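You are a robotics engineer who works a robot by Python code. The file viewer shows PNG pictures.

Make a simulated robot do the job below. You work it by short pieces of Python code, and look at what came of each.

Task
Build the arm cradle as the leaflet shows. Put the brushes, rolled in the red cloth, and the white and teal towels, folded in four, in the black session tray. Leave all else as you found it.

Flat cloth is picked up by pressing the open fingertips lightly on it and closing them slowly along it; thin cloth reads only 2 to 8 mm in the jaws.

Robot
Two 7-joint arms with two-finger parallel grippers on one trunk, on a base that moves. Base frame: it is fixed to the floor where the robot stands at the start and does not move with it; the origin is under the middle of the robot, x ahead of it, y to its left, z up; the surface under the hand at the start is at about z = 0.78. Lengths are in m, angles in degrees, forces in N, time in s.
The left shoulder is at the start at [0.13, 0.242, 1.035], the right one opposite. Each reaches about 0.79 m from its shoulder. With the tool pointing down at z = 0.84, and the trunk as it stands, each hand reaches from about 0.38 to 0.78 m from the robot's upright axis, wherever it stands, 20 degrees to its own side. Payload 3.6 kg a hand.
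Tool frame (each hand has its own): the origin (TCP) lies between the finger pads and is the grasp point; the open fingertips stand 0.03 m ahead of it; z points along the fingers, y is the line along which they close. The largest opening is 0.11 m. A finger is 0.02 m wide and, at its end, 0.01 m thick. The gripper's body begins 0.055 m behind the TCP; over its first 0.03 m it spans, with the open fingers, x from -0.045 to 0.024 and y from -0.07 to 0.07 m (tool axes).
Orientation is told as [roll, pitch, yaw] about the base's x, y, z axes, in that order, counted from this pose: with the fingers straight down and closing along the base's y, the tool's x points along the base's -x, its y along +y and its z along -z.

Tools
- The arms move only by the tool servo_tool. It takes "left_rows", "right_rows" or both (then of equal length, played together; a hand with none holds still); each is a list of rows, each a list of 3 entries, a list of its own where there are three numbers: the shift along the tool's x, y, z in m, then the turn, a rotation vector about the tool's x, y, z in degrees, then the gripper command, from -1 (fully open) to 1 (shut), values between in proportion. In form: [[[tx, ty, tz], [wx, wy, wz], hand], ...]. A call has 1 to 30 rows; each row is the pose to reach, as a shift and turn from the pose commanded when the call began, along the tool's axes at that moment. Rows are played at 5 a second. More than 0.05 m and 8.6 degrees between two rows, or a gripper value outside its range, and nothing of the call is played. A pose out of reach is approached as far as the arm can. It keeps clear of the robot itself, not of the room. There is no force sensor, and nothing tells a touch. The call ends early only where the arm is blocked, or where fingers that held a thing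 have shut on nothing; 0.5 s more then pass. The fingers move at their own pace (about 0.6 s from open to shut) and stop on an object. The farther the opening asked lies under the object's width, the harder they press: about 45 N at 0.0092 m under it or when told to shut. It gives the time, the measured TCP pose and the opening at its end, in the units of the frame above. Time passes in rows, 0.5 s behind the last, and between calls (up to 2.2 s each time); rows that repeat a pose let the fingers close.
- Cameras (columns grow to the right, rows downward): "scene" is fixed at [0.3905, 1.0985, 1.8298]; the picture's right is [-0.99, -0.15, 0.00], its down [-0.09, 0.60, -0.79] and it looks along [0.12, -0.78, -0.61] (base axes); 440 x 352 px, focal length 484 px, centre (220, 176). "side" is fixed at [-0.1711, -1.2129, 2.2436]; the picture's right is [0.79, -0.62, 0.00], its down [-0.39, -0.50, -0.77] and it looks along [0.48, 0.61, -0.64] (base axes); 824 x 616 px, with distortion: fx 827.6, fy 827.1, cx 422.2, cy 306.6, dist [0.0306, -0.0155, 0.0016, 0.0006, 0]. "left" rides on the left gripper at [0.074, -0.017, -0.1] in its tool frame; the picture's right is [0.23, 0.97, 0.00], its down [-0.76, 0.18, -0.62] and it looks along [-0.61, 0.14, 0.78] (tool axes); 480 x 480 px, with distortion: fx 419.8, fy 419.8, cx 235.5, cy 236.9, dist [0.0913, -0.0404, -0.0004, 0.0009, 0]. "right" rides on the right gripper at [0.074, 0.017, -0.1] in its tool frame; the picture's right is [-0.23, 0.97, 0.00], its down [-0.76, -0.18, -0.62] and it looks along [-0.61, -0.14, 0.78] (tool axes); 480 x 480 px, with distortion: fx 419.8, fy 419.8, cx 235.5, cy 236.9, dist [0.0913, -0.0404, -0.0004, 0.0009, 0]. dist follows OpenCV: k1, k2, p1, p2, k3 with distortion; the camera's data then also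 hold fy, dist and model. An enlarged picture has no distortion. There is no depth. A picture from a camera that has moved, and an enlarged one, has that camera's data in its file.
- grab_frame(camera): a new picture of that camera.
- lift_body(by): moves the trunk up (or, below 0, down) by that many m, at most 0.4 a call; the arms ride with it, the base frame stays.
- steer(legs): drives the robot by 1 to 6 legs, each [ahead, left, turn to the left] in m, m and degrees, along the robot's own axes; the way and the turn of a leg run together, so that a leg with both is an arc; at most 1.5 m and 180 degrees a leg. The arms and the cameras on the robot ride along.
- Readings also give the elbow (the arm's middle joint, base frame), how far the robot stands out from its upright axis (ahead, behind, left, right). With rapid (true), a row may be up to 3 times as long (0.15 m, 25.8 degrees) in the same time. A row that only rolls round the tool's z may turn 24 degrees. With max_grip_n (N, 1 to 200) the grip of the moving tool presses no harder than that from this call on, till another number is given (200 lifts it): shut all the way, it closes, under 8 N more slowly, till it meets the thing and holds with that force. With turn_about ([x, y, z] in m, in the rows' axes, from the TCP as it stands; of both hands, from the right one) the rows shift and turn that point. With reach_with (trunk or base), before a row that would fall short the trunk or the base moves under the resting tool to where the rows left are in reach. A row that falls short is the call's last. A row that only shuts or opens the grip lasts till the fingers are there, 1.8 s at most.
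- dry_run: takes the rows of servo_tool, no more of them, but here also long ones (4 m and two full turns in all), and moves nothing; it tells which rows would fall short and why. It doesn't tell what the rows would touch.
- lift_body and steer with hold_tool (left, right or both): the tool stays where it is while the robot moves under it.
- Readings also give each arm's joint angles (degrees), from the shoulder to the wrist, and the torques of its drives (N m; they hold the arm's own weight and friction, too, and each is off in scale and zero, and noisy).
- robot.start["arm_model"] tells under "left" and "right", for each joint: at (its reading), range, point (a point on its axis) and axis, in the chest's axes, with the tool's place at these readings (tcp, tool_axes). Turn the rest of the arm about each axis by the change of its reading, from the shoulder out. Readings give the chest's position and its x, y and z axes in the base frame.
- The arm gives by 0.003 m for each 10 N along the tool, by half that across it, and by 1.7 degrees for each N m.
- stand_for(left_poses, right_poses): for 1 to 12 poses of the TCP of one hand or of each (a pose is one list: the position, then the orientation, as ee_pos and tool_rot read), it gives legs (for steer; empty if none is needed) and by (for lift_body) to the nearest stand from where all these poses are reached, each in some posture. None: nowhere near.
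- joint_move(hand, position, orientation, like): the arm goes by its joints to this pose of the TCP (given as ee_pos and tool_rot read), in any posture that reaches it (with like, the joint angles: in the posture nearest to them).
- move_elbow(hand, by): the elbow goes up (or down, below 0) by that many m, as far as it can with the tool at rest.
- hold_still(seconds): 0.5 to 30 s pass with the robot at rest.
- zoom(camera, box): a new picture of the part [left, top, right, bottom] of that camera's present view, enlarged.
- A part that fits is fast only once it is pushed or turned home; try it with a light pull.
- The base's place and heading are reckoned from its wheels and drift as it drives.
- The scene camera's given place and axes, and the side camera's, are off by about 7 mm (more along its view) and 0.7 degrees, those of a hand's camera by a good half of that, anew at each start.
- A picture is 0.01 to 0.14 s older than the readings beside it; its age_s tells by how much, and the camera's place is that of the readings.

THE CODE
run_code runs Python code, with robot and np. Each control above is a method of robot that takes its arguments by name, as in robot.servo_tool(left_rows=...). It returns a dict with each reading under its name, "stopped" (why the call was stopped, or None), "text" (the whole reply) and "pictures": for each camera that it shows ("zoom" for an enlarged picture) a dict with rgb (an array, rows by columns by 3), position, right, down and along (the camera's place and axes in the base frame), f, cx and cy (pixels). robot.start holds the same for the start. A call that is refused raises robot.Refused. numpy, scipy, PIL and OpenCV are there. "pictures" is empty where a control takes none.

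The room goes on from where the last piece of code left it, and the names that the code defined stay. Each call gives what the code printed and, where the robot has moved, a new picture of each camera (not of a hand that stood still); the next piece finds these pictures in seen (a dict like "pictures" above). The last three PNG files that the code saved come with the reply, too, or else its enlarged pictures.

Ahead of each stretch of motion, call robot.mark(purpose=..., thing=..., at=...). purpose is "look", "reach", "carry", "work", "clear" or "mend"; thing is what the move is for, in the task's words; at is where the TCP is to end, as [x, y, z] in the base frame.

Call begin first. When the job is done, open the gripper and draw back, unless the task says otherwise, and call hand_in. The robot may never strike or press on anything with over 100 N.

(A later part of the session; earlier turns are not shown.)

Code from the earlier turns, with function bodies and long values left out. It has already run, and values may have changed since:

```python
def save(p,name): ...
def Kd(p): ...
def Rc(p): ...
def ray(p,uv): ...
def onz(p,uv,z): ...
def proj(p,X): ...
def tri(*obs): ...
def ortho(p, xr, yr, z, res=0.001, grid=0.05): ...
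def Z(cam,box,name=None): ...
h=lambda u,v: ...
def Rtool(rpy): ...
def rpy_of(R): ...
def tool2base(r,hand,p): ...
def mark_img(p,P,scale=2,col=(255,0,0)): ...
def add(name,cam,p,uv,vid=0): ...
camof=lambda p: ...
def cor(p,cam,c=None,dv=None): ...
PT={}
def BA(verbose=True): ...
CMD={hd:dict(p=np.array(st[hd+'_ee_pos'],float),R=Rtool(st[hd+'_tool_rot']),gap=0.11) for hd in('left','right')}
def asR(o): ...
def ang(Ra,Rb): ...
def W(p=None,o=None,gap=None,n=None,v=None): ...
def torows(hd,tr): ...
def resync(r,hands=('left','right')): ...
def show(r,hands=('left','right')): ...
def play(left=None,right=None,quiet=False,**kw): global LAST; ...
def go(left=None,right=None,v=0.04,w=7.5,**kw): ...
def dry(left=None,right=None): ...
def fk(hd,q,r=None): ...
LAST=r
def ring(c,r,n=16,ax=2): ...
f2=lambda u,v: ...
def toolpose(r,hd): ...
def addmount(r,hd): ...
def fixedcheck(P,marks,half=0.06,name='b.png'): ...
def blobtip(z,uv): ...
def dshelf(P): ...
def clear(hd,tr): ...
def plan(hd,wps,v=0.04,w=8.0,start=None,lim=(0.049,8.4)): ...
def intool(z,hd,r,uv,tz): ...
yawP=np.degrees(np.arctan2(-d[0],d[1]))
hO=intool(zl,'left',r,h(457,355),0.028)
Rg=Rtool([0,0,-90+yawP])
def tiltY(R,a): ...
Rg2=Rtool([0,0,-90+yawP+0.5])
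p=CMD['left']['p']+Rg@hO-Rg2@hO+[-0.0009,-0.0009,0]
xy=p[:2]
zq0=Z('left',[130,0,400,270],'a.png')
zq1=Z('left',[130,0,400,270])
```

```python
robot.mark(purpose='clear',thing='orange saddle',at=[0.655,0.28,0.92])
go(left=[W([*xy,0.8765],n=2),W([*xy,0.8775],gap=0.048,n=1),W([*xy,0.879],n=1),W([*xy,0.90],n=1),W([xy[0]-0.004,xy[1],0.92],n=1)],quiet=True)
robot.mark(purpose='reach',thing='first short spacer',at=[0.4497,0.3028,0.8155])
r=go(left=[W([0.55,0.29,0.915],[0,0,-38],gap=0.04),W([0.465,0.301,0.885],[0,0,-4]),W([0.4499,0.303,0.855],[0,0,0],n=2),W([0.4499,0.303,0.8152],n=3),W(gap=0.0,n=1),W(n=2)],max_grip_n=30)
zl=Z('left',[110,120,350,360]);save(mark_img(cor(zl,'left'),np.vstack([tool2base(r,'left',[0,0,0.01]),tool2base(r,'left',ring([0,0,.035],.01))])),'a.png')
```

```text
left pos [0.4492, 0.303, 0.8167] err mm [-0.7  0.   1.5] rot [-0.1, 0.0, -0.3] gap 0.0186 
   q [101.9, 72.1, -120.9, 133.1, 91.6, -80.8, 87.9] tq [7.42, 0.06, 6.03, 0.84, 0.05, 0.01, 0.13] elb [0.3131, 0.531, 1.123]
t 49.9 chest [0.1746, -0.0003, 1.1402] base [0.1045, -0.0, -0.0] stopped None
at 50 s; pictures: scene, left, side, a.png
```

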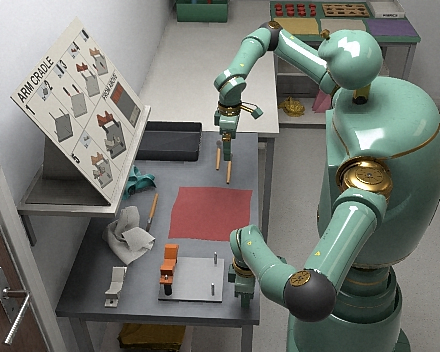

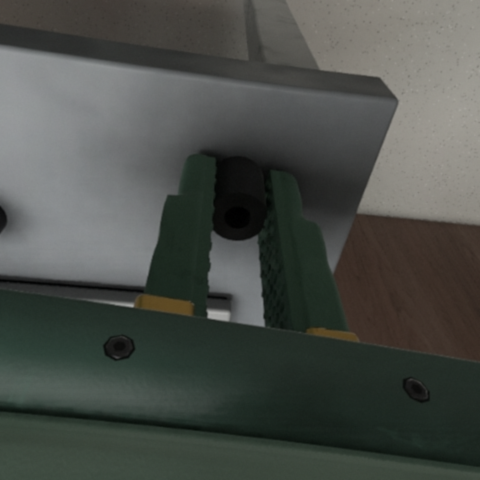

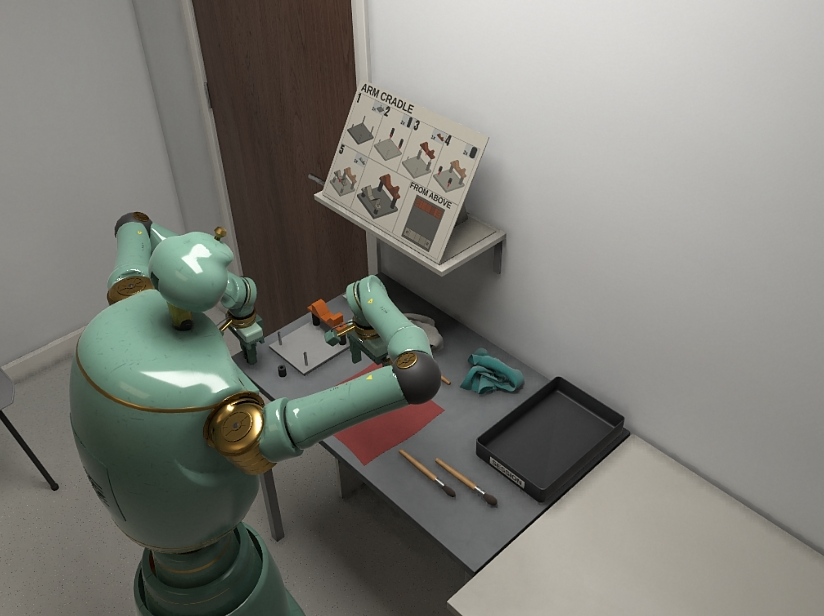

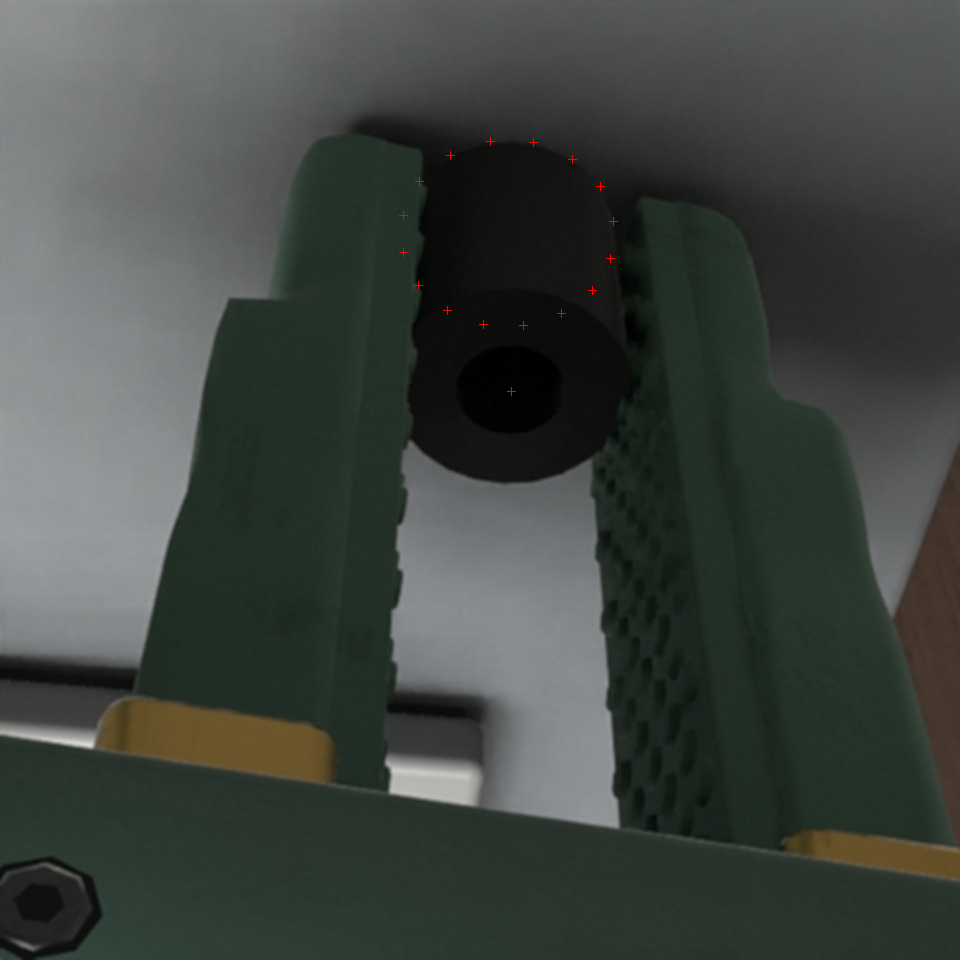

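```python
robot.mark(purpose='carry',thing='first short spacer onto its short pin',at=[0.539,0.2975,0.828])
r=go(left=[W([0.452,0.303,0.85],n=2),W([0.475,0.301,0.885],n=2),W([0.52,0.299,0.897],n=2),W([0.5395,0.2977,0.896],n=2)])
def pincheck(r,ztip,bot):
    z=Z('left',[150,60,330,240]);save(mark_img(cor(z,'left'),np.vstack([tool2base(r,'left',[[0,0,r['left_ee_pos'][2]-ztip],[0,0,.0435+r['left_ee_pos'][2]-ztip]]),tool2base(r,'left',ring([0,0,bot],.01))])),'a.png');return z
zl=pincheck(r,0.8362,0.035)
```

```text
left pos [0.5386, 0.2968, 0.8974] err mm [-0.9 -0.9  1.4] rot [-0.2, 0.1, -0.3] gap 0.0186 
   q [113.5, 63.6, -114.5, 119.6, 114.9, -90.0, 81.3] tq [10.29, -1.24, 7.55, -0.57, 0.01, 0.06, 0.13] elb [0.3549, 0.509, 1.16]
t 52.0 chest [0.1746, -0.0004, 1.1402] base [0.1044, -0.0, -0.0] stopped None
at 52 s; pictures: scene, left, side, a.png
```

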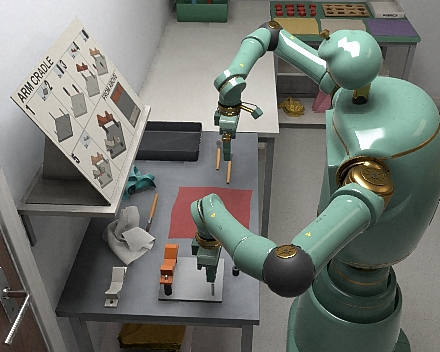

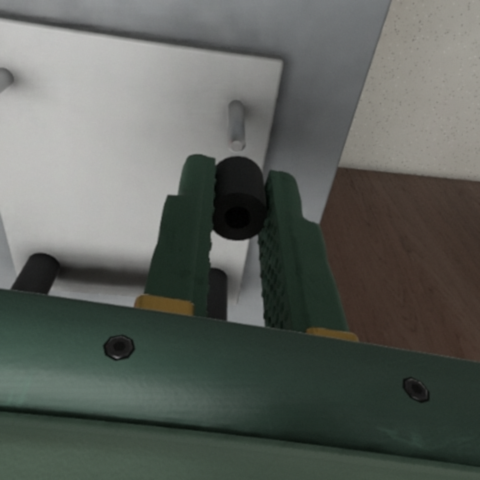

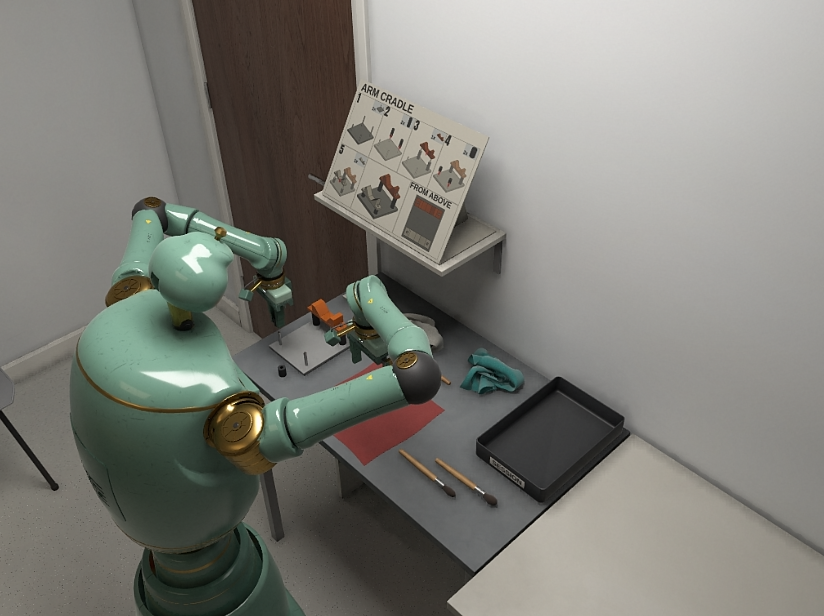

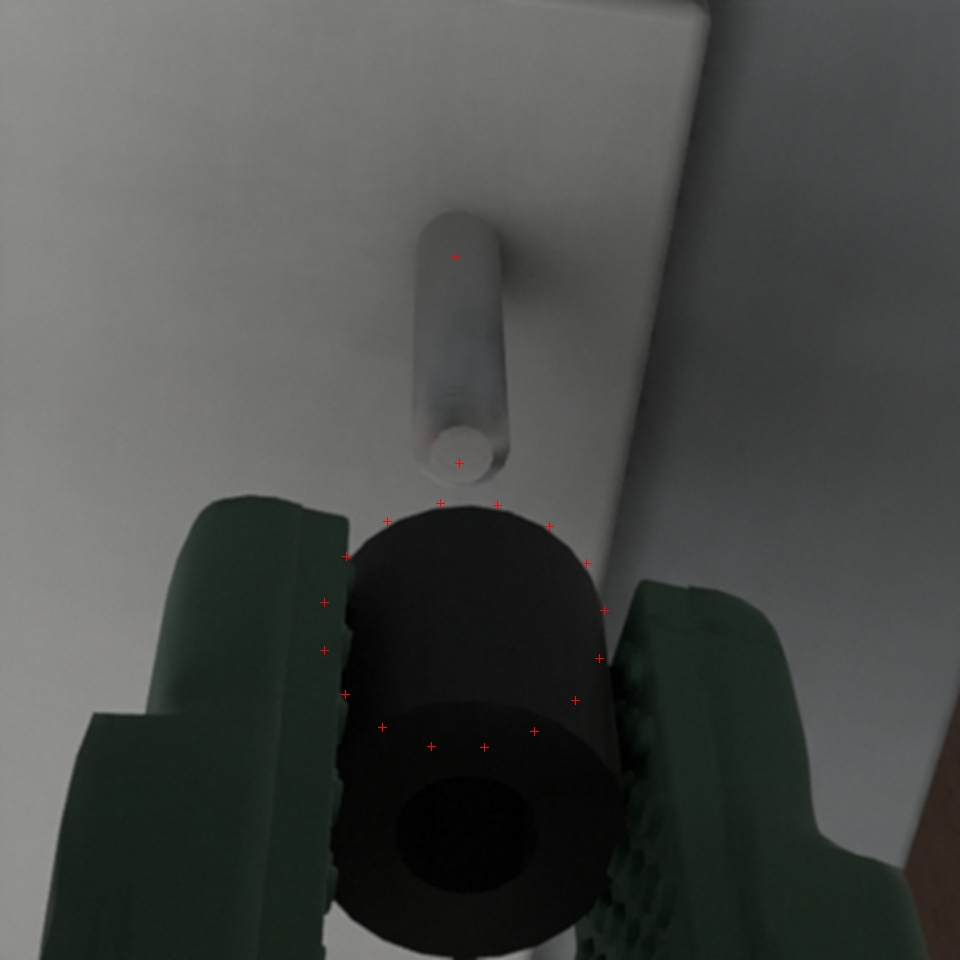

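```python
xy=CMD['left']['p'][:2]+[-0.0010,0.0]
r=go(left=[W([*xy,0.877],n=2),W([*xy,0.863],n=4)])
assert r['left_ee_pos'][2]<0.8665
r=go(left=[W([*xy,0.834],n=3),W([*xy,0.8235],n=3)]);Dread=np.array(r['left_ee_pos'])
assert r['left_ee_pos'][2]<0.832
zq=Z('left',[170,170,310,310])
robot.mark(purpose='clear',thing='first short spacer',at=[0.536,0.294,0.885])
go(left=[W([*xy,0.827],n=1),W([*xy,0.828],gap=0.038,n=1),W([*xy,0.829],n=1),W([*xy,0.857],n=1),W([xy[0]-.003,xy[1]-.003,0.882],n=1)],quiet=True)
robot.mark(purpose='reach',thing='second short spacer',at=[0.489,0.208,0.816])
r=go(left=[W([0.495,0.225,0.88],n=3),W([0.4892,0.2080,0.852],n=2),W([0.4892,0.2080,0.8152],n=3),W(gap=0.0,n=1),W(n=2)])
zl=Z('left',[110,120,350,360]);save(mark_img(cor(zl,'left'),np.vstack([tool2base(r,'left',[0,0,0.01]),tool2base(r,'left',ring([0,0,.035],.01))])),'a.png')
```

```text
left pos [0.538, 0.2971, 0.8645] err mm [-0.5 -0.6  1.5] rot [-0.2, 0.0, -0.3] gap 0.0186 
   q [108.5, 62.8, -115.0, 118.4, 109.0, -85.5, 80.2] tq [10.09, -1.0, 7.43, -0.42, -0.08, -0.11, 0.09] elb [0.3601, 0.5069, 1.146]
t 53.5 chest [0.1746, -0.0003, 1.1402] base [0.1044, -0.0, -0.0] stopped None
left pos [0.538, 0.297, 0.8288] err mm [-0.5 -0.7  5.3] rot [-0.1, -0.2, -0.3] gap 0.0186 
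   q [102.9, 61.3, -115.5, 116.0, 102.8, -80.5, 79.0] tq [6.69, -1.24, 4.5, -0.05, 0.45, 0.17, 0.1] elb [0.366, 0.5028, 1.1302]
t 55.0 chest [0.1736, -0.0003, 1.1406] base [0.1045, -0.0, 0.1] stopped None
left pos [0.4879, 0.2075, 0.8163] err mm [-1.3 -0.5  1.1] rot [0.1, 0.1, -0.3] gap 0.0188 
   q [100.4, 49.7, -117.1, 126.3, 95.6, -80.9, 102.8] tq [10.11, -0.14, 6.28, 0.91, 0.1, 0.09, 0.12] elb [0.415, 0.4631, 1.121]
t 59.7 chest [0.1746, -0.0, 1.1409] base [0.1045, -0.0, -0.0] stopped None
at 60 s; pictures: scene, left, side, a.png
```

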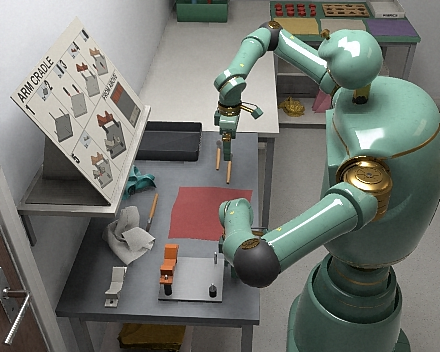

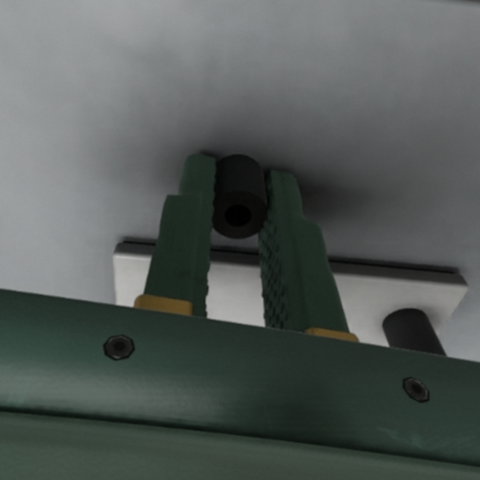

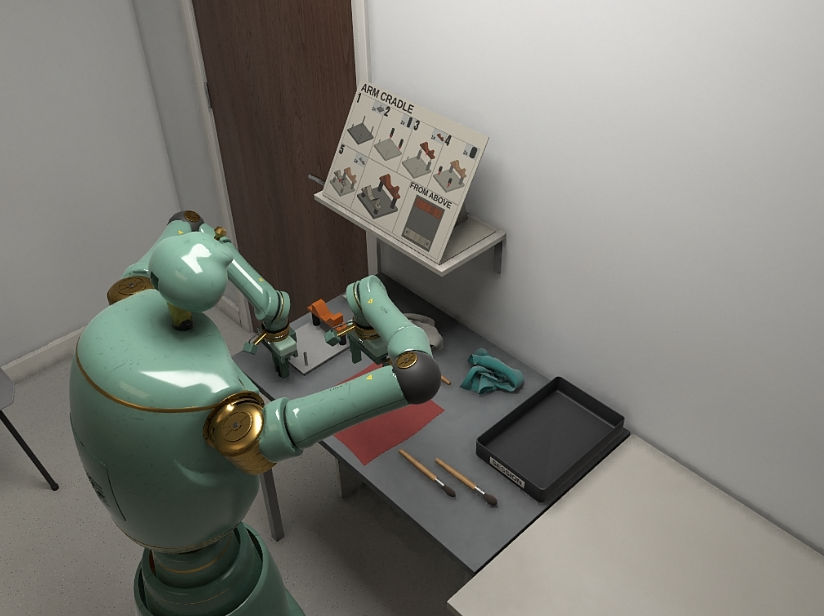

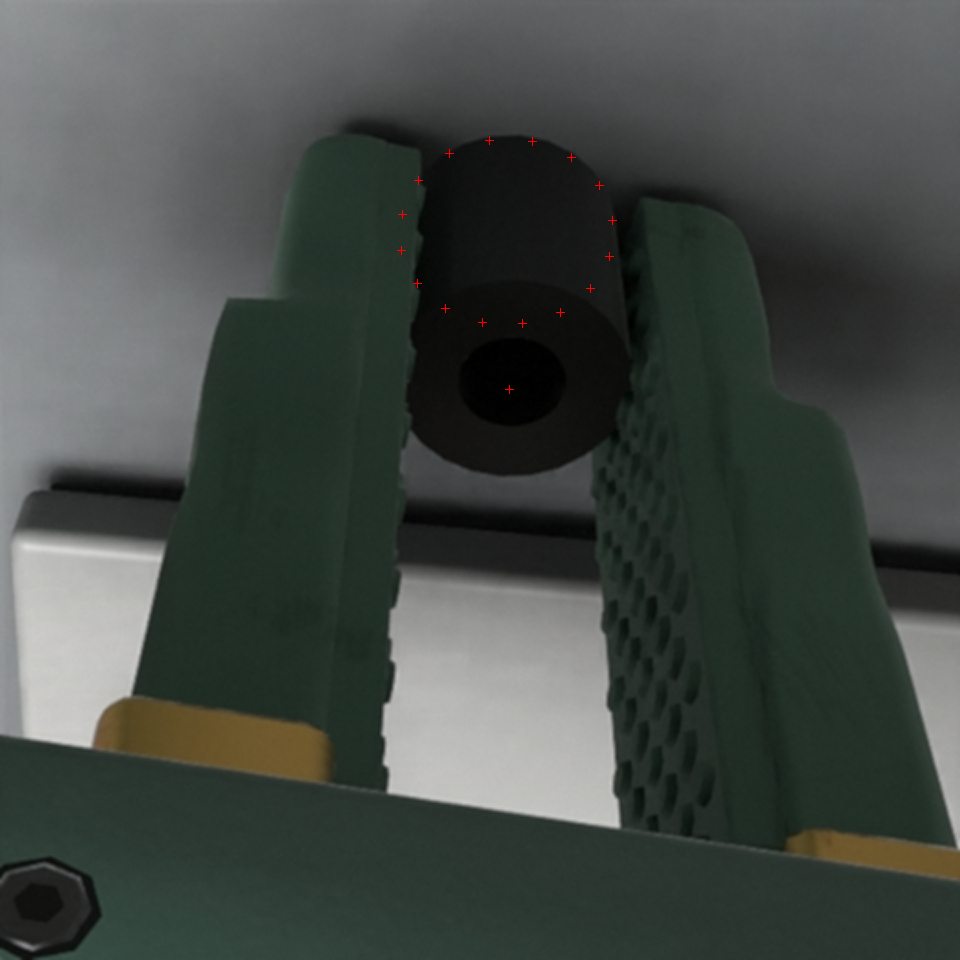

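```python
robot.mark(purpose='carry',thing='second short spacer onto its short pin',at=[0.549,0.188,0.828])
r=go(left=[W([0.490,0.208,0.85],n=2),W([0.503,0.203,0.885],n=2),W([0.535,0.192,0.896],n=2),W([0.5493,0.1882,0.895],n=2)])
zl=pincheck(r,0.8362,0.035)
```

```text
left pos [0.5484, 0.1875, 0.8967] err mm [-0.9 -0.7  1.7] rot [0.0, -0.1, -0.3] gap 0.0188 
   q [110.8, 44.4, -111.6, 117.5, 115.0, -87.7, 97.1] tq [11.77, -0.1, 7.46, -0.52, 0.0, 0.07, 0.18] elb [0.4332, 0.441, 1.168]
t 61.7 chest [0.1747, -0.0001, 1.1409] base [0.1044, -0.0, -0.0] stopped None
at 62 s; pictures: scene, left, side, a.png
```

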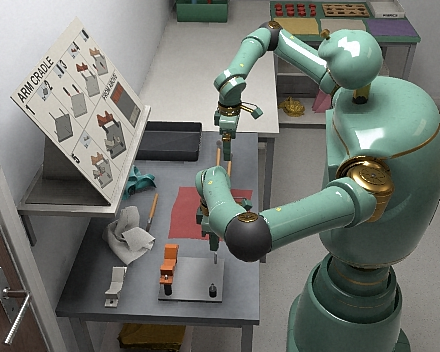

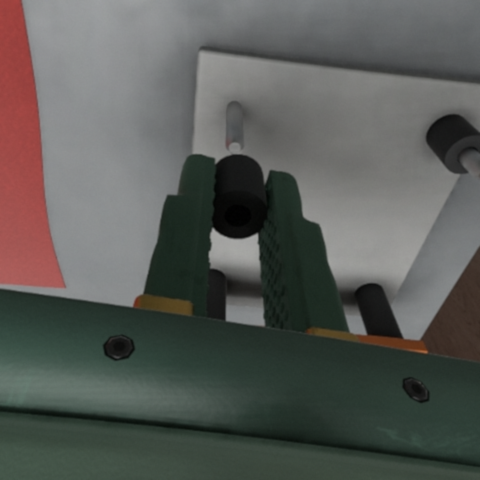

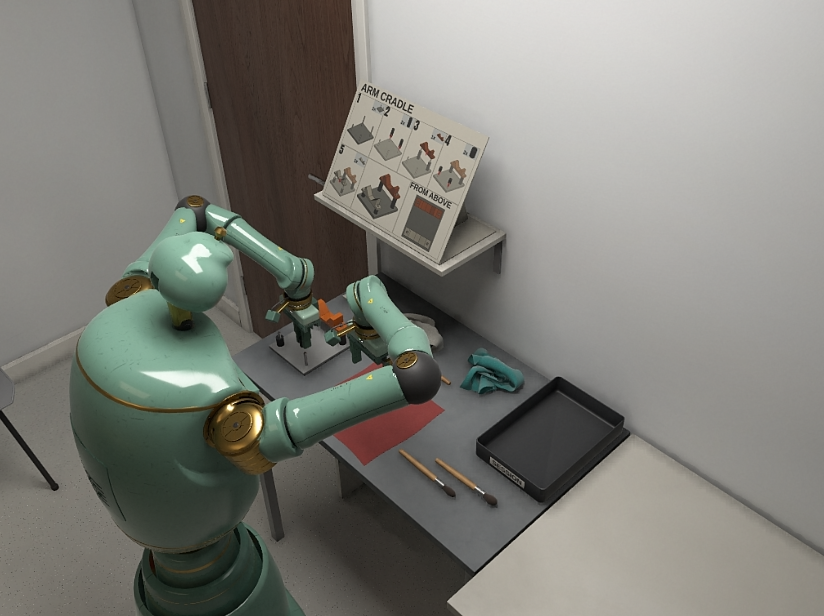

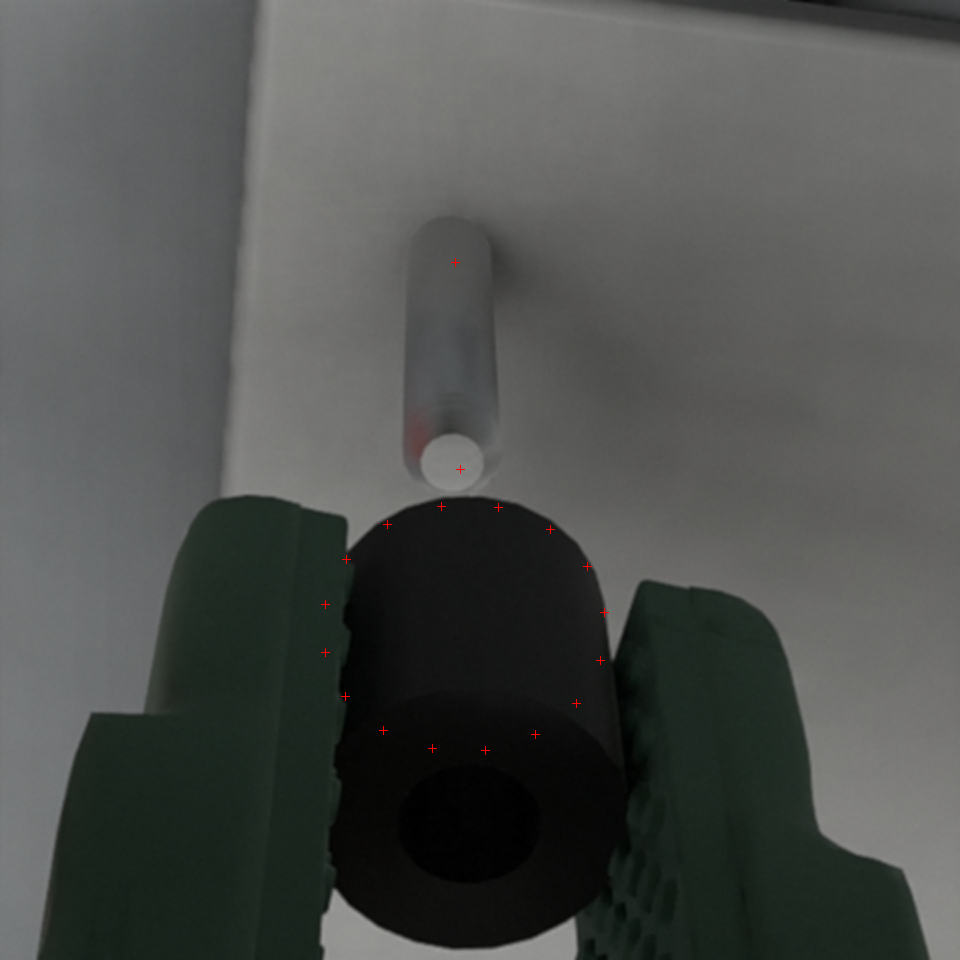

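```python
xy=CMD['left']['p'][:2]+[0.0,-0.0007]
r=go(left=[W([*xy,0.877],n=2),W([*xy,0.863],n=4)])
assert r['left_ee_pos'][2]<0.8665
r=go(left=[W([*xy,0.834],n=3),W([*xy,0.8235],n=3)]);Cread=np.array(r['left_ee_pos'])
assert r['left_ee_pos'][2]<0.832
robot.mark(purpose='clear',thing='second short spacer',at=[0.549,0.19,0.9])
go(left=[W([*xy,0.827],n=1),W([*xy,0.828],gap=0.046,n=1),W([*xy,0.829],n=1),W([*xy,0.86],n=1),W([xy[0],xy[1]+.005,0.895],[0,0,-8],n=1)],quiet=True)
robot.mark(purpose='reach',thing='white saddle',at=[0.801,0.329,0.817])
def carry_cmd(r0,r):
    # after a base or trunk move: keep the known offset between command and reading
    for hd in('left','right'):
        CMD[hd]['p']=CMD[hd]['p']+np.array(r[hd+'_ee_pos'])-np.array(r0[hd+'_ee_pos'])
        CMD[hd]['R']=Rtool(r[hd+'_tool_rot'])
r0=LAST;r=robot.steer(legs=[[0.045,0,0]]);LAST=r;resync(r);show(r)
Rw=Rtool([0,0,-84.5])
w=[W([0.62,0.31,0.905],[0,0,-56]),W([0.665,0.355,0.885],[0,0,-78]),W([0.72,0.355,0.858],Rw),W([0.775,0.336,0.852]),W([0.8015,0.328,0.850],n=2)]
print(clear('left',plan('left',w)));dry(left=w)
```

```text
left pos [0.5482, 0.1873, 0.8644] err mm [-1.1 -0.2  1.4] rot [0.0, -0.1, -0.3] gap 0.0188 
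   q [106.3, 43.7, -112.4, 116.1, 109.5, -84.8, 96.7] tq [11.85, -0.74, 7.45, -0.71, 0.0, 0.05, 0.09] elb [0.437, 0.438, 1.1489]
t 63.3 chest [0.1746, -0.0, 1.1409] base [0.1045, -0.0, -0.0] stopped None
left pos [0.5485, 0.1868, 0.8293] err mm [-0.8 -0.7  5.8] rot [0.1, -0.1, -0.2] gap 0.0177 
   q [101.3, 42.4, -113.2, 113.4, 103.9, -81.7, 95.8] tq [8.61, -1.21, 4.44, -0.22, 0.36, 0.28, 0.11] elb [0.441, 0.4329, 1.1271]
t 64.8 chest [0.1736, -0.0001, 1.1412] base [0.1044, -0.0, 0.1] stopped None
left pos [0.593, 0.1914, 0.8966] err mm [0. 0. 0.] rot [0.0, -0.2, -8.2] gap 0.0458 
   q [109.9, 45.5, -110.5, 117.6, 114.9, -88.7, 89.1] tq [11.4, -0.69, 7.49, -0.68, 0.0, 0.02, 0.13] elb [0.4759, 0.4451, 1.1643]
right pos [0.5926, -0.1163, 1.0079] err mm [0. 0. 0.] rot [-0.1, -0.2, -0.1] gap 0.1099 
   q [123.3, 32.8, -104.8, 113.1, -103.3, 97.1, -132.9] tq [12.02, 0.24, 7.81, -2.67, -0.3, -0.11, 0.16] elb [0.4982, -0.387, 1.2361]
t 67.5 chest [0.2189, -0.0001, 1.1411] base [0.1509, 0.001, 0.3] stopped None
[0.099 0.093 0.086 0.079 0.073 0.066 0.052 0.039 0.028 0.017 0.02  0.022
 0.025 0.026 0.027]
every row is in reach
at 68 s; pictures: scene, right, left, side
```

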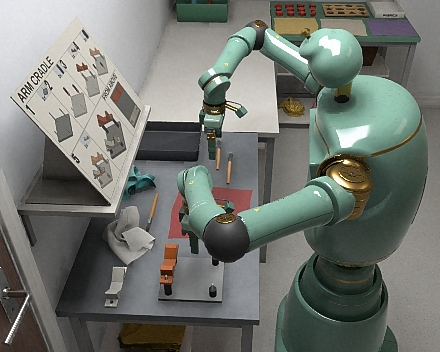

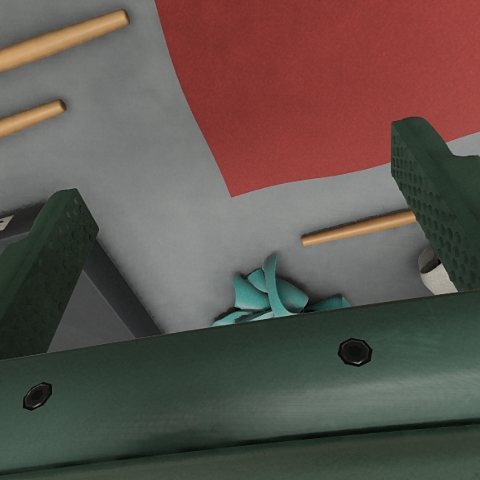

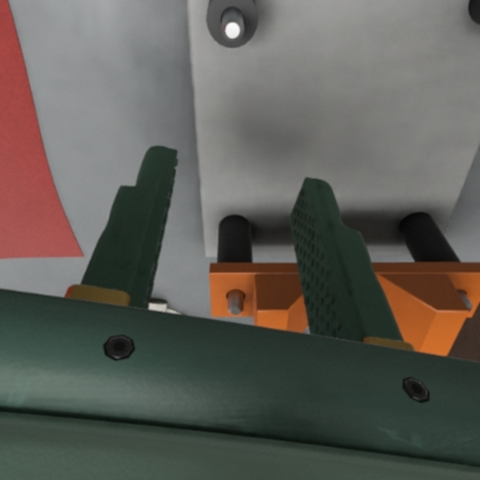

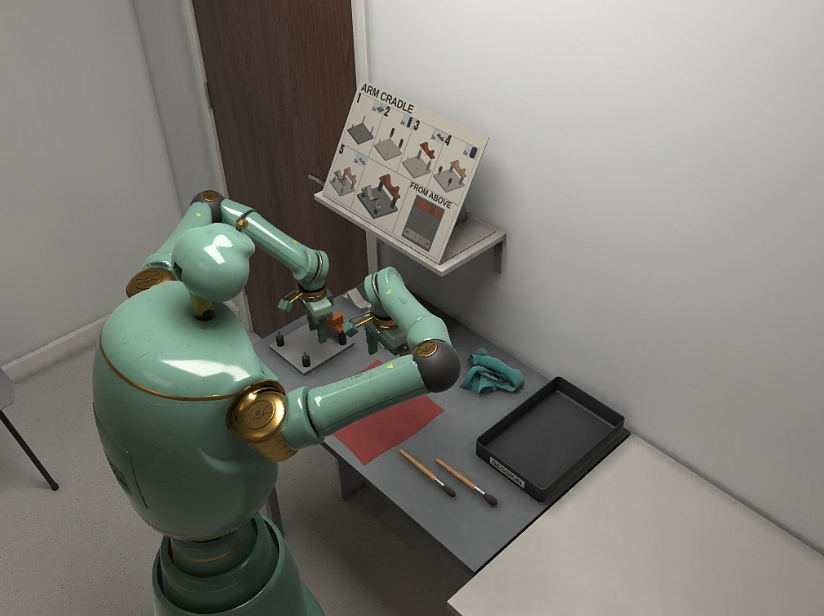

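```python
w=[W([0.605,0.31,0.918],[0,0,-56]),W([0.66,0.357,0.888],[0,0,-78]),W([0.72,0.357,0.858],Rw),W([0.775,0.336,0.852]),W([0.8015,0.328,0.850],n=2)]
print(clear('left',plan('left',w)))
r=go(left=w)
zl=Z('left',[60,20,420,380]);save(mark_img(cor(zl,'left'),np.vstack([PT[k]+[0,0,0.003] for k in('WhL','WhR','Wnr')])),'a.png')
```

```text
[0.101 0.097 0.092 0.088 0.083 0.079 0.061 0.044 0.03  0.017 0.02  0.022
 0.025 0.026 0.027]
left pos [0.8015, 0.3282, 0.8489] err mm [ 0.   0.2 -1.1] rot [-0.1, -0.1, -84.6] gap 0.0458 
   q [92.0, 29.9, -92.2, 44.2, 118.3, -95.6, -41.1] tq [17.65, 1.05, 5.27, -0.58, -0.04, 0.03, 0.18] elb [0.5198, 0.3721, 1.0911]
t 71.3 chest [0.2195, 0.0001, 1.1407] base [0.1508, 0.001, 0.3] stopped None
at 71 s; pictures: scene, left, side, a.png
```

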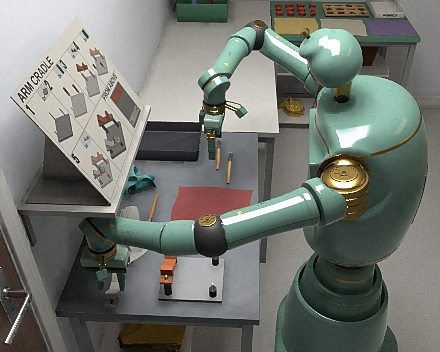

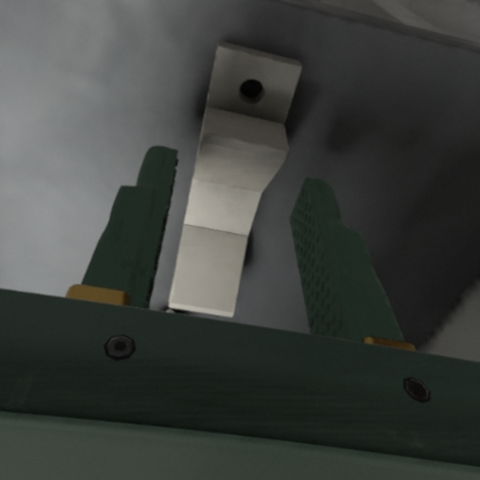

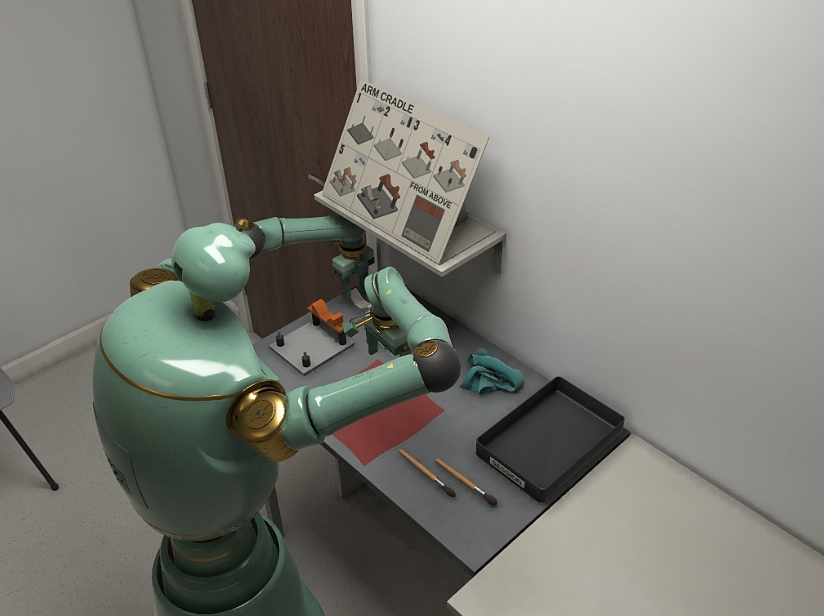

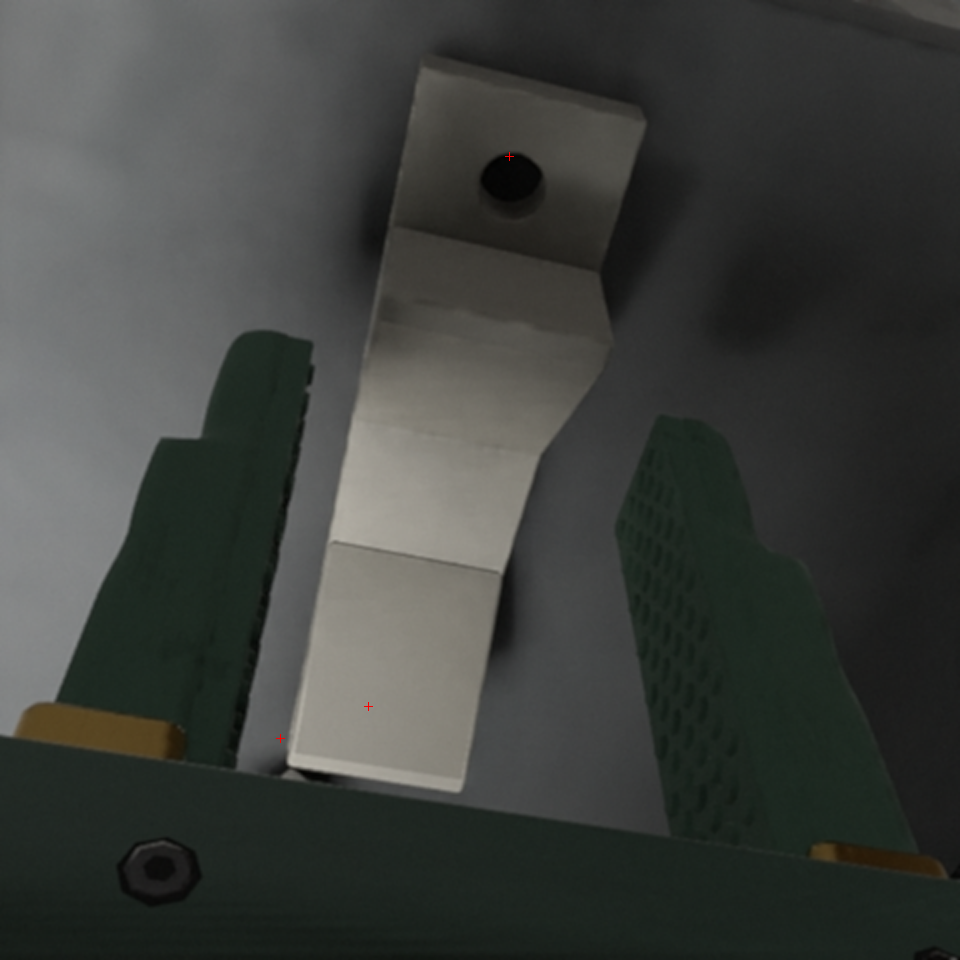

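```python
c=cor(zl,'left');dz=0.003
hole=onz(c,h(512,185),0.7879+dz);e=[onz(c,h(*u),0.7879+dz) for u in((422,66),(647,121),(331,541),(501,573))]
print(hole,np.round(e,4),np.linalg.norm(e[0]-e[1]));ax=(e[0]+e[1])/2-(e[2]+e[3])/2;yawO=np.degrees(np.arctan2(-ax[0],ax[1]));print(yawO)
u=ax/np.linalg.norm(ax);g=hole-0.025*u+[0.0003,-0.0002,0]
r=go(left=[W([g[0],g[1],0.835],[0,0,-90+yawO],gap=0.044,n=2),W([g[0],g[1],0.8195],n=2),W(gap=0.0,n=1),W(n=2)],max_grip_n=35)
zl=Z('left',[130,20,400,290]);save(mark_img(cor(zl,'left'),np.vstack([hole])),'a.png')
```

```text
[0.79905127 0.35386596 0.7909    ] [[0.7822 0.3649 0.7909]
 [0.8136 0.3681 0.7909]
 [0.7906 0.2849 0.7909]
 [0.8213 0.2878 0.7909]] 0.031538214692963494
5.737957330416803
left pos [0.8016, 0.3291, 0.819] err mm [-0.3  0.3 -0.5] rot [-0.2, 0.0, -84.1] gap 0.0313 
   q [89.8, 27.6, -94.8, 39.7, 118.3, -90.8, -44.9] tq [17.29, 0.52, 5.1, -1.18, 0.05, -0.04, 0.13] elb [0.522, 0.36, 1.079]
t 73.7 chest [0.2197, -0.0002, 1.1408] base [0.1508, 0.001, 0.3] stopped None
at 74 s; pictures: scene, left, side, a.png
```

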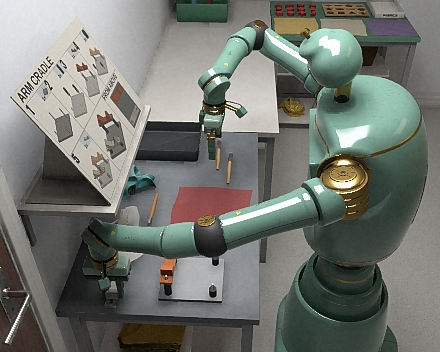

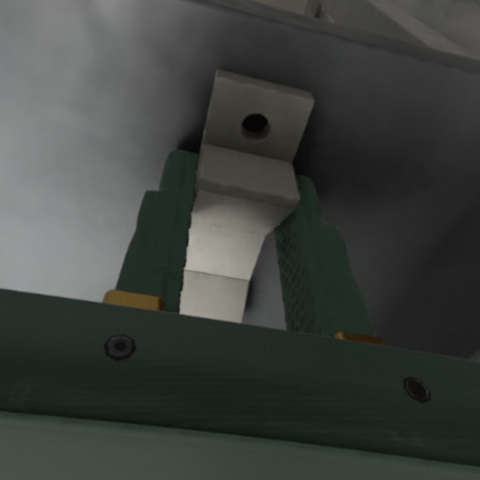

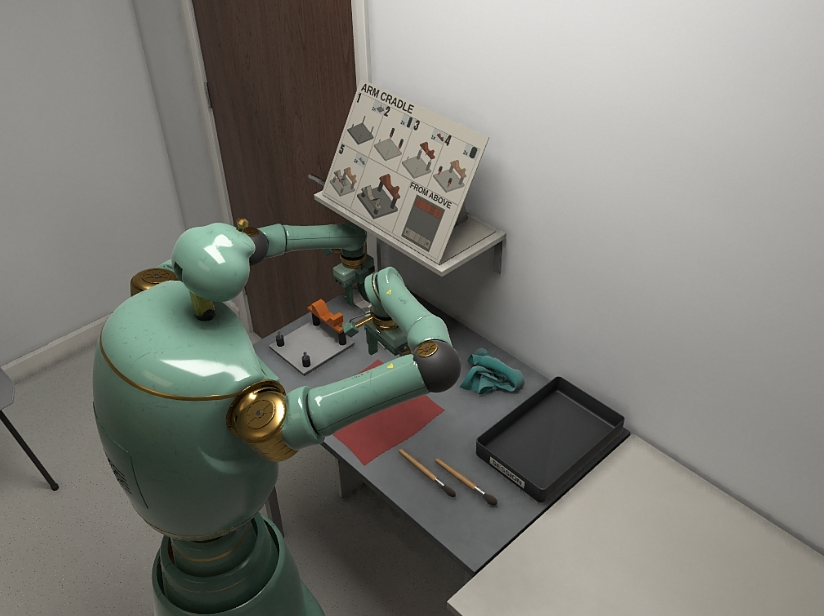

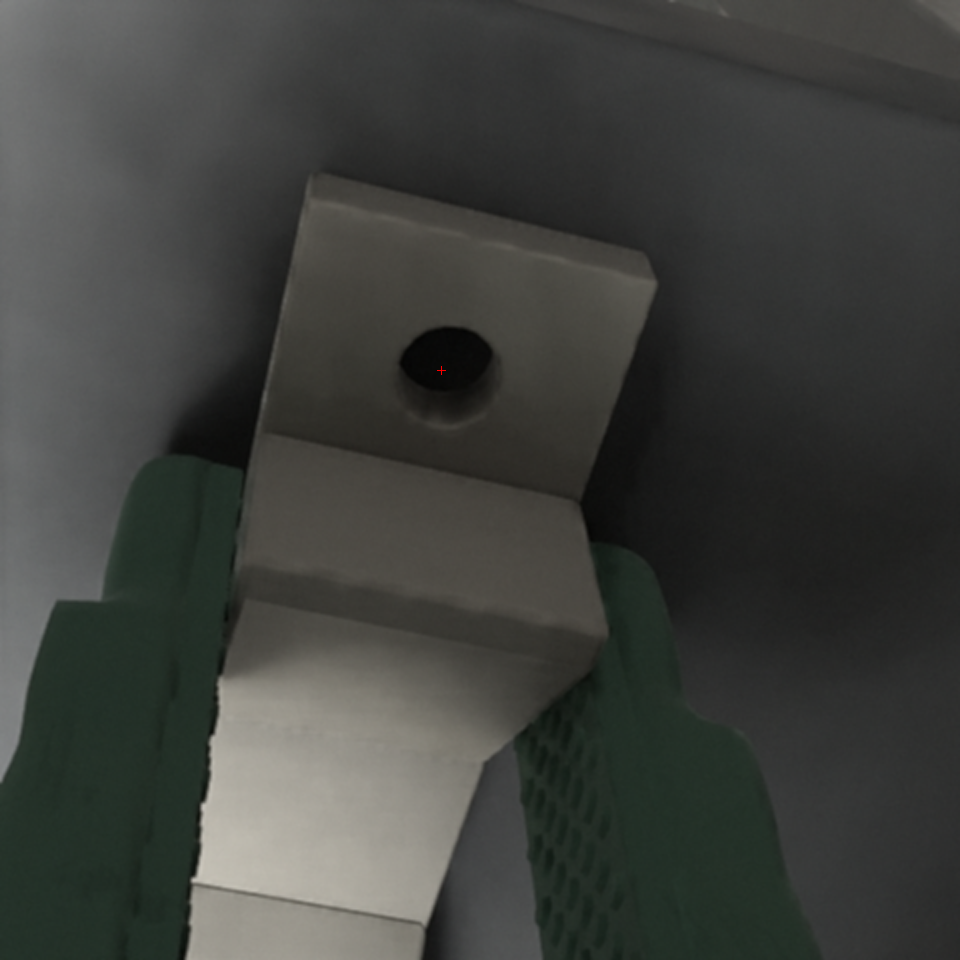

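```python
e=[intool(zl,'left',r,h(*u),0.029) for u in((310,195),(657,286),(264,433),(582,501),(193,882),(425,924),(449,379))];print(np.round(e,4)[:,:2].tolist(),np.linalg.norm(e[0]-e[1]))
hW=e[-1];Rg=Rtool([0,0,-84.4])
tgt=np.array([0.5371,0.2957,0])-Rg@np.r_[hW[:2],0];print(tgt)
w=[W([0.801,0.329,0.838],n=2),W([0.772,0.322,0.862],tiltY(Rg,-7),n=1),W([0.742,0.314,0.886],tiltY(Rg,-14),n=1),W([0.718,0.305,0.915],tiltY(Rg,-19),n=1),W([0.69,0.298,0.934],tiltY(Rg,-15),n=1),W([0.65,0.288,0.934],tiltY(Rg,-8),n=1),W([0.61,0.279,0.925],tiltY(Rg,-2),n=1),W([0.58,0.274,0.905],Rg,n=1),W([tgt[0]+0.021,tgt[1]+0.002,0.884],Rg,n=2)]
print(clear('left',plan('left',w)));dry(left=w)
robot.mark(purpose='carry',thing='white saddle onto the short pins',at=[tgt[0],tgt[1],0.854])
r=go(left=w)
Dt=np.array([0.5371,0.2957,0.8362])
zl=Z('left',[60,0,360,300]);save(mark_img(cor(zl,'left'),np.vstack([Dt,ring(Dt-[0,0,.0185],.01)])),'a.png')
fz=fixedcheck((PT['Ctip']+PT['Dtip'])/2,np.vstack([PT['Ctip'],PT['Dtip']]),half=0.1)
```

```text
[[0.0372, -0.0148], [0.0365, 0.017], [0.0146, -0.0145], [0.0146, 0.0172], [-0.0436, -0.0119], [-0.0441, 0.0165], [0.0238, 0.0012]] 0.03175577248794786
[0.53824019 0.27186829 0.        ]
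[0.048 0.039 0.016 0.011 0.032 0.044 0.062 0.083 0.109 0.121 0.133]
every row is in reach
left pos [0.5593, 0.2743, 0.8839] err mm [ 0.1  0.4 -0.1] rot [0.1, 0.0, -84.3] gap 0.0313 
   q [102.5, 64.0, -104.6, 125.4, 110.9, -94.3, 6.1] tq [10.34, 0.12, 7.55, -0.29, 0.15, -0.09, 0.05] elb [0.4011, 0.5091, 1.1342]
t 76.4 chest [0.2195, -0.0, 1.1405] base [0.1508, 0.001, 0.3] stopped None
at 76 s; pictures: scene, left, side, a.png, b.png
```

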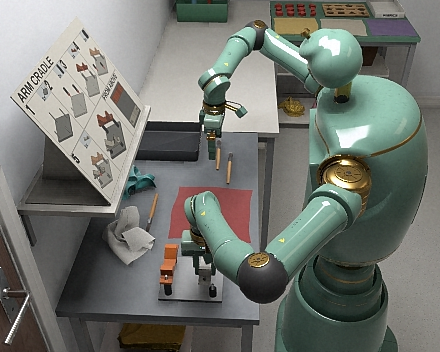

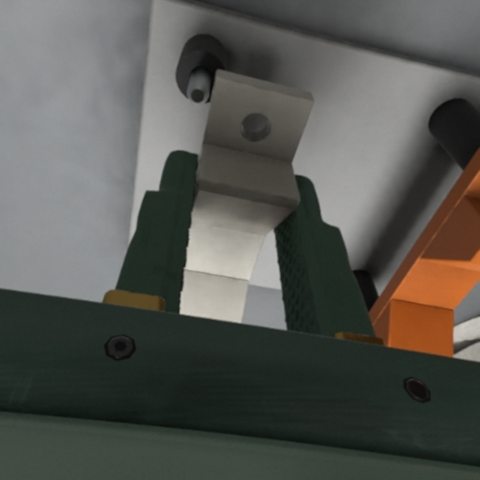

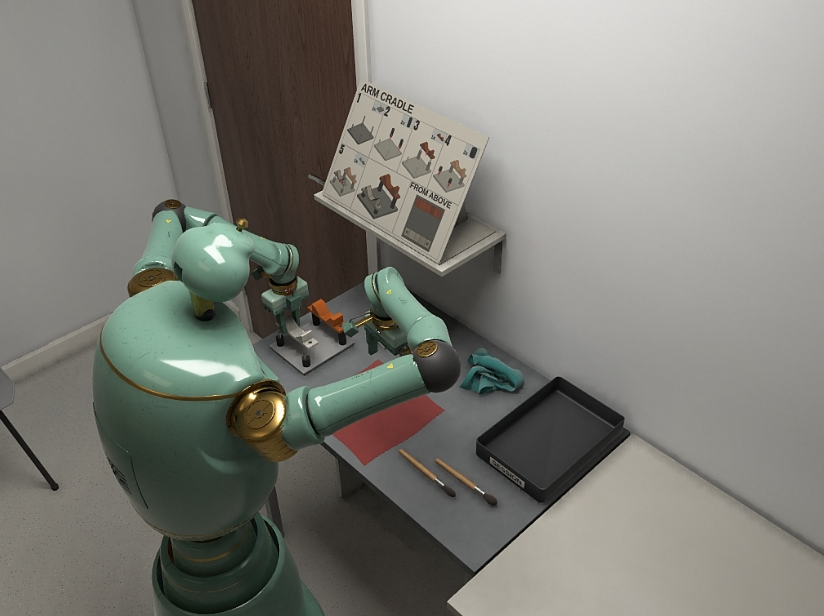

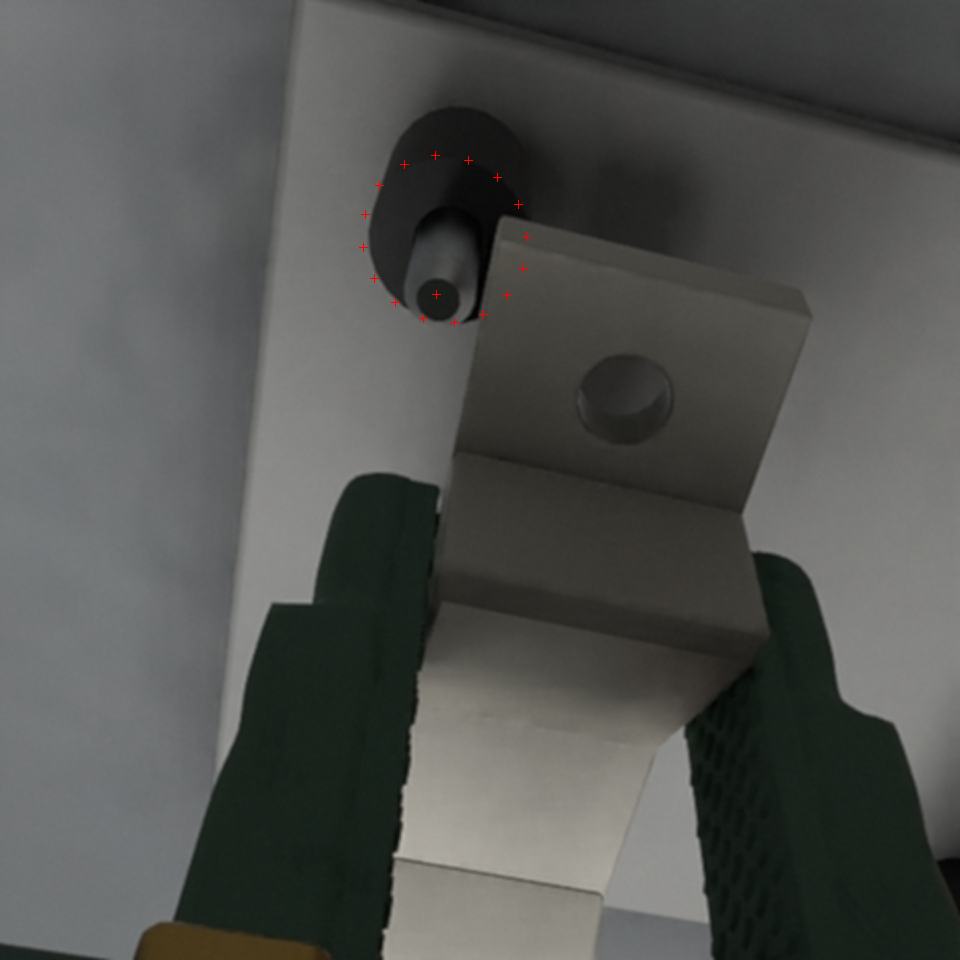

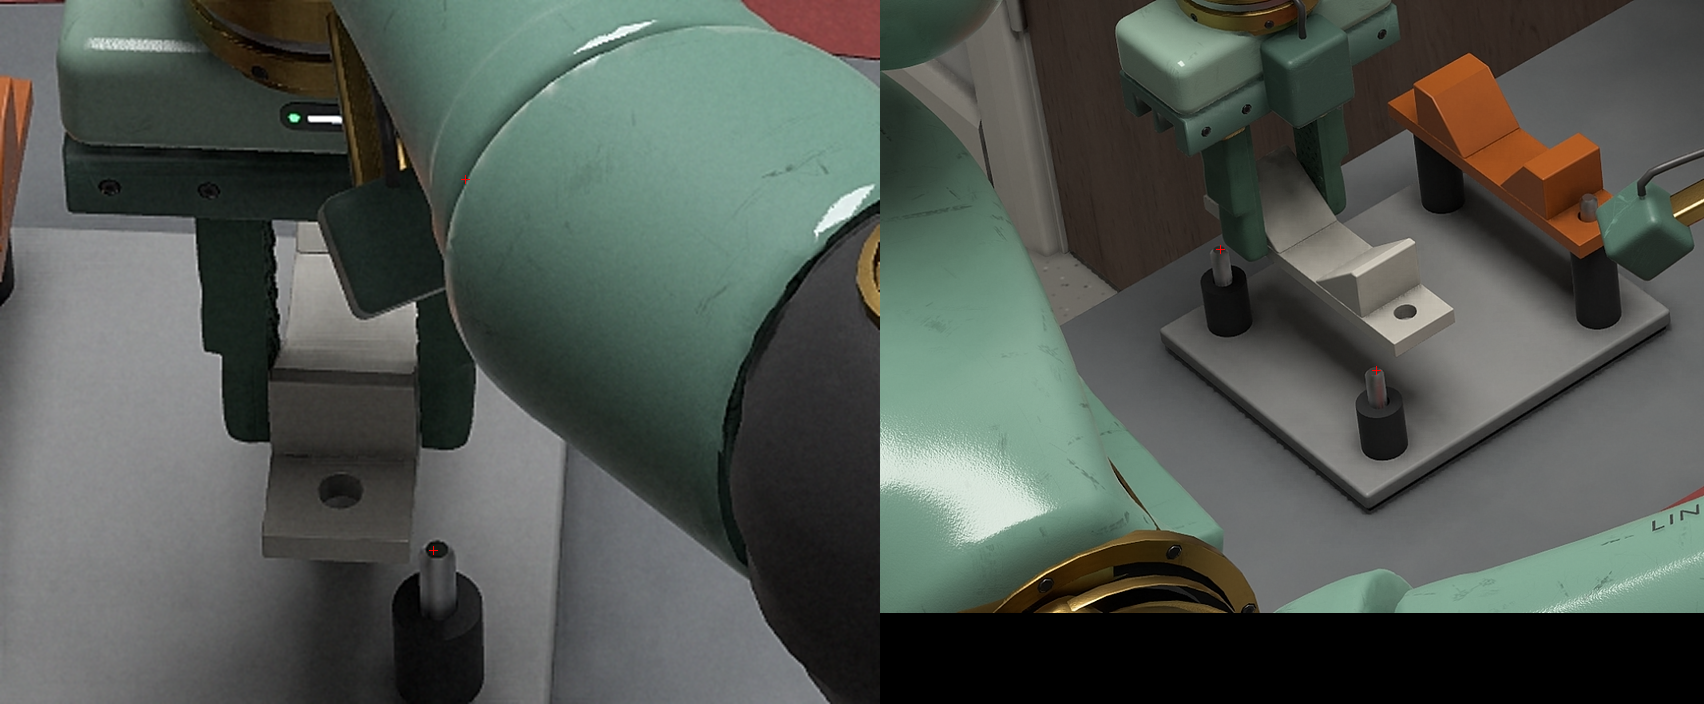

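```python
a,b=cor(fz[0],'scene'),cor(fz[1],'side');c=cor(zl,'left')
zt=r['left_ee_pos'][2]-0.001-0.029
d1=onz(a,h(436,549),0.8351)-onz(a,h(341,491),zt);d2=onz(b,(494,371),0.8351)-onz(b,(525,312),zt)
d3=onz(c,h(438,299),0.8362)-tool2base(r,'left',intool(zl,'left',r,h(625,398),0.029))[0]
print(d1,d2,d3)
assert np.linalg.norm((d2-d3)[:2])<0.002
xy=CMD['left']['p'][:2]+d3[:2]
r=go(left=[W([*xy,0.880],n=3),W([*xy,0.876],n=1),W([*xy,0.866],n=4)])
zl=Z('left',[130,0,400,270],'a.png')
fz=fixedcheck((PT['Ctip']+PT['Dtip'])/2,np.vstack([PT['Ctip'],PT['Dtip']]),half=0.1)
```

```text
[-0.02021429 -0.00256413 -0.0188    ] [-0.02050338 -0.00450454 -0.0188    ] [-0.02020032 -0.00308914 -0.01870136]
left pos [0.5395, 0.2709, 0.8661] err mm [0.5 0.1 0.1] rot [0.0, 0.1, -84.3] gap 0.0313 
   q [99.6, 65.0, -105.6, 128.9, 106.2, -92.4, 8.4] tq [8.96, -0.18, 7.06, 0.32, -0.01, 0.05, 0.13] elb [0.3951, 0.5119, 1.1252]
t 78.2 chest [0.2197, -0.0001, 1.1405] base [0.1508, 0.001, 0.3] stopped None
at 78 s; pictures: scene, left, side, a.png, b.png
```

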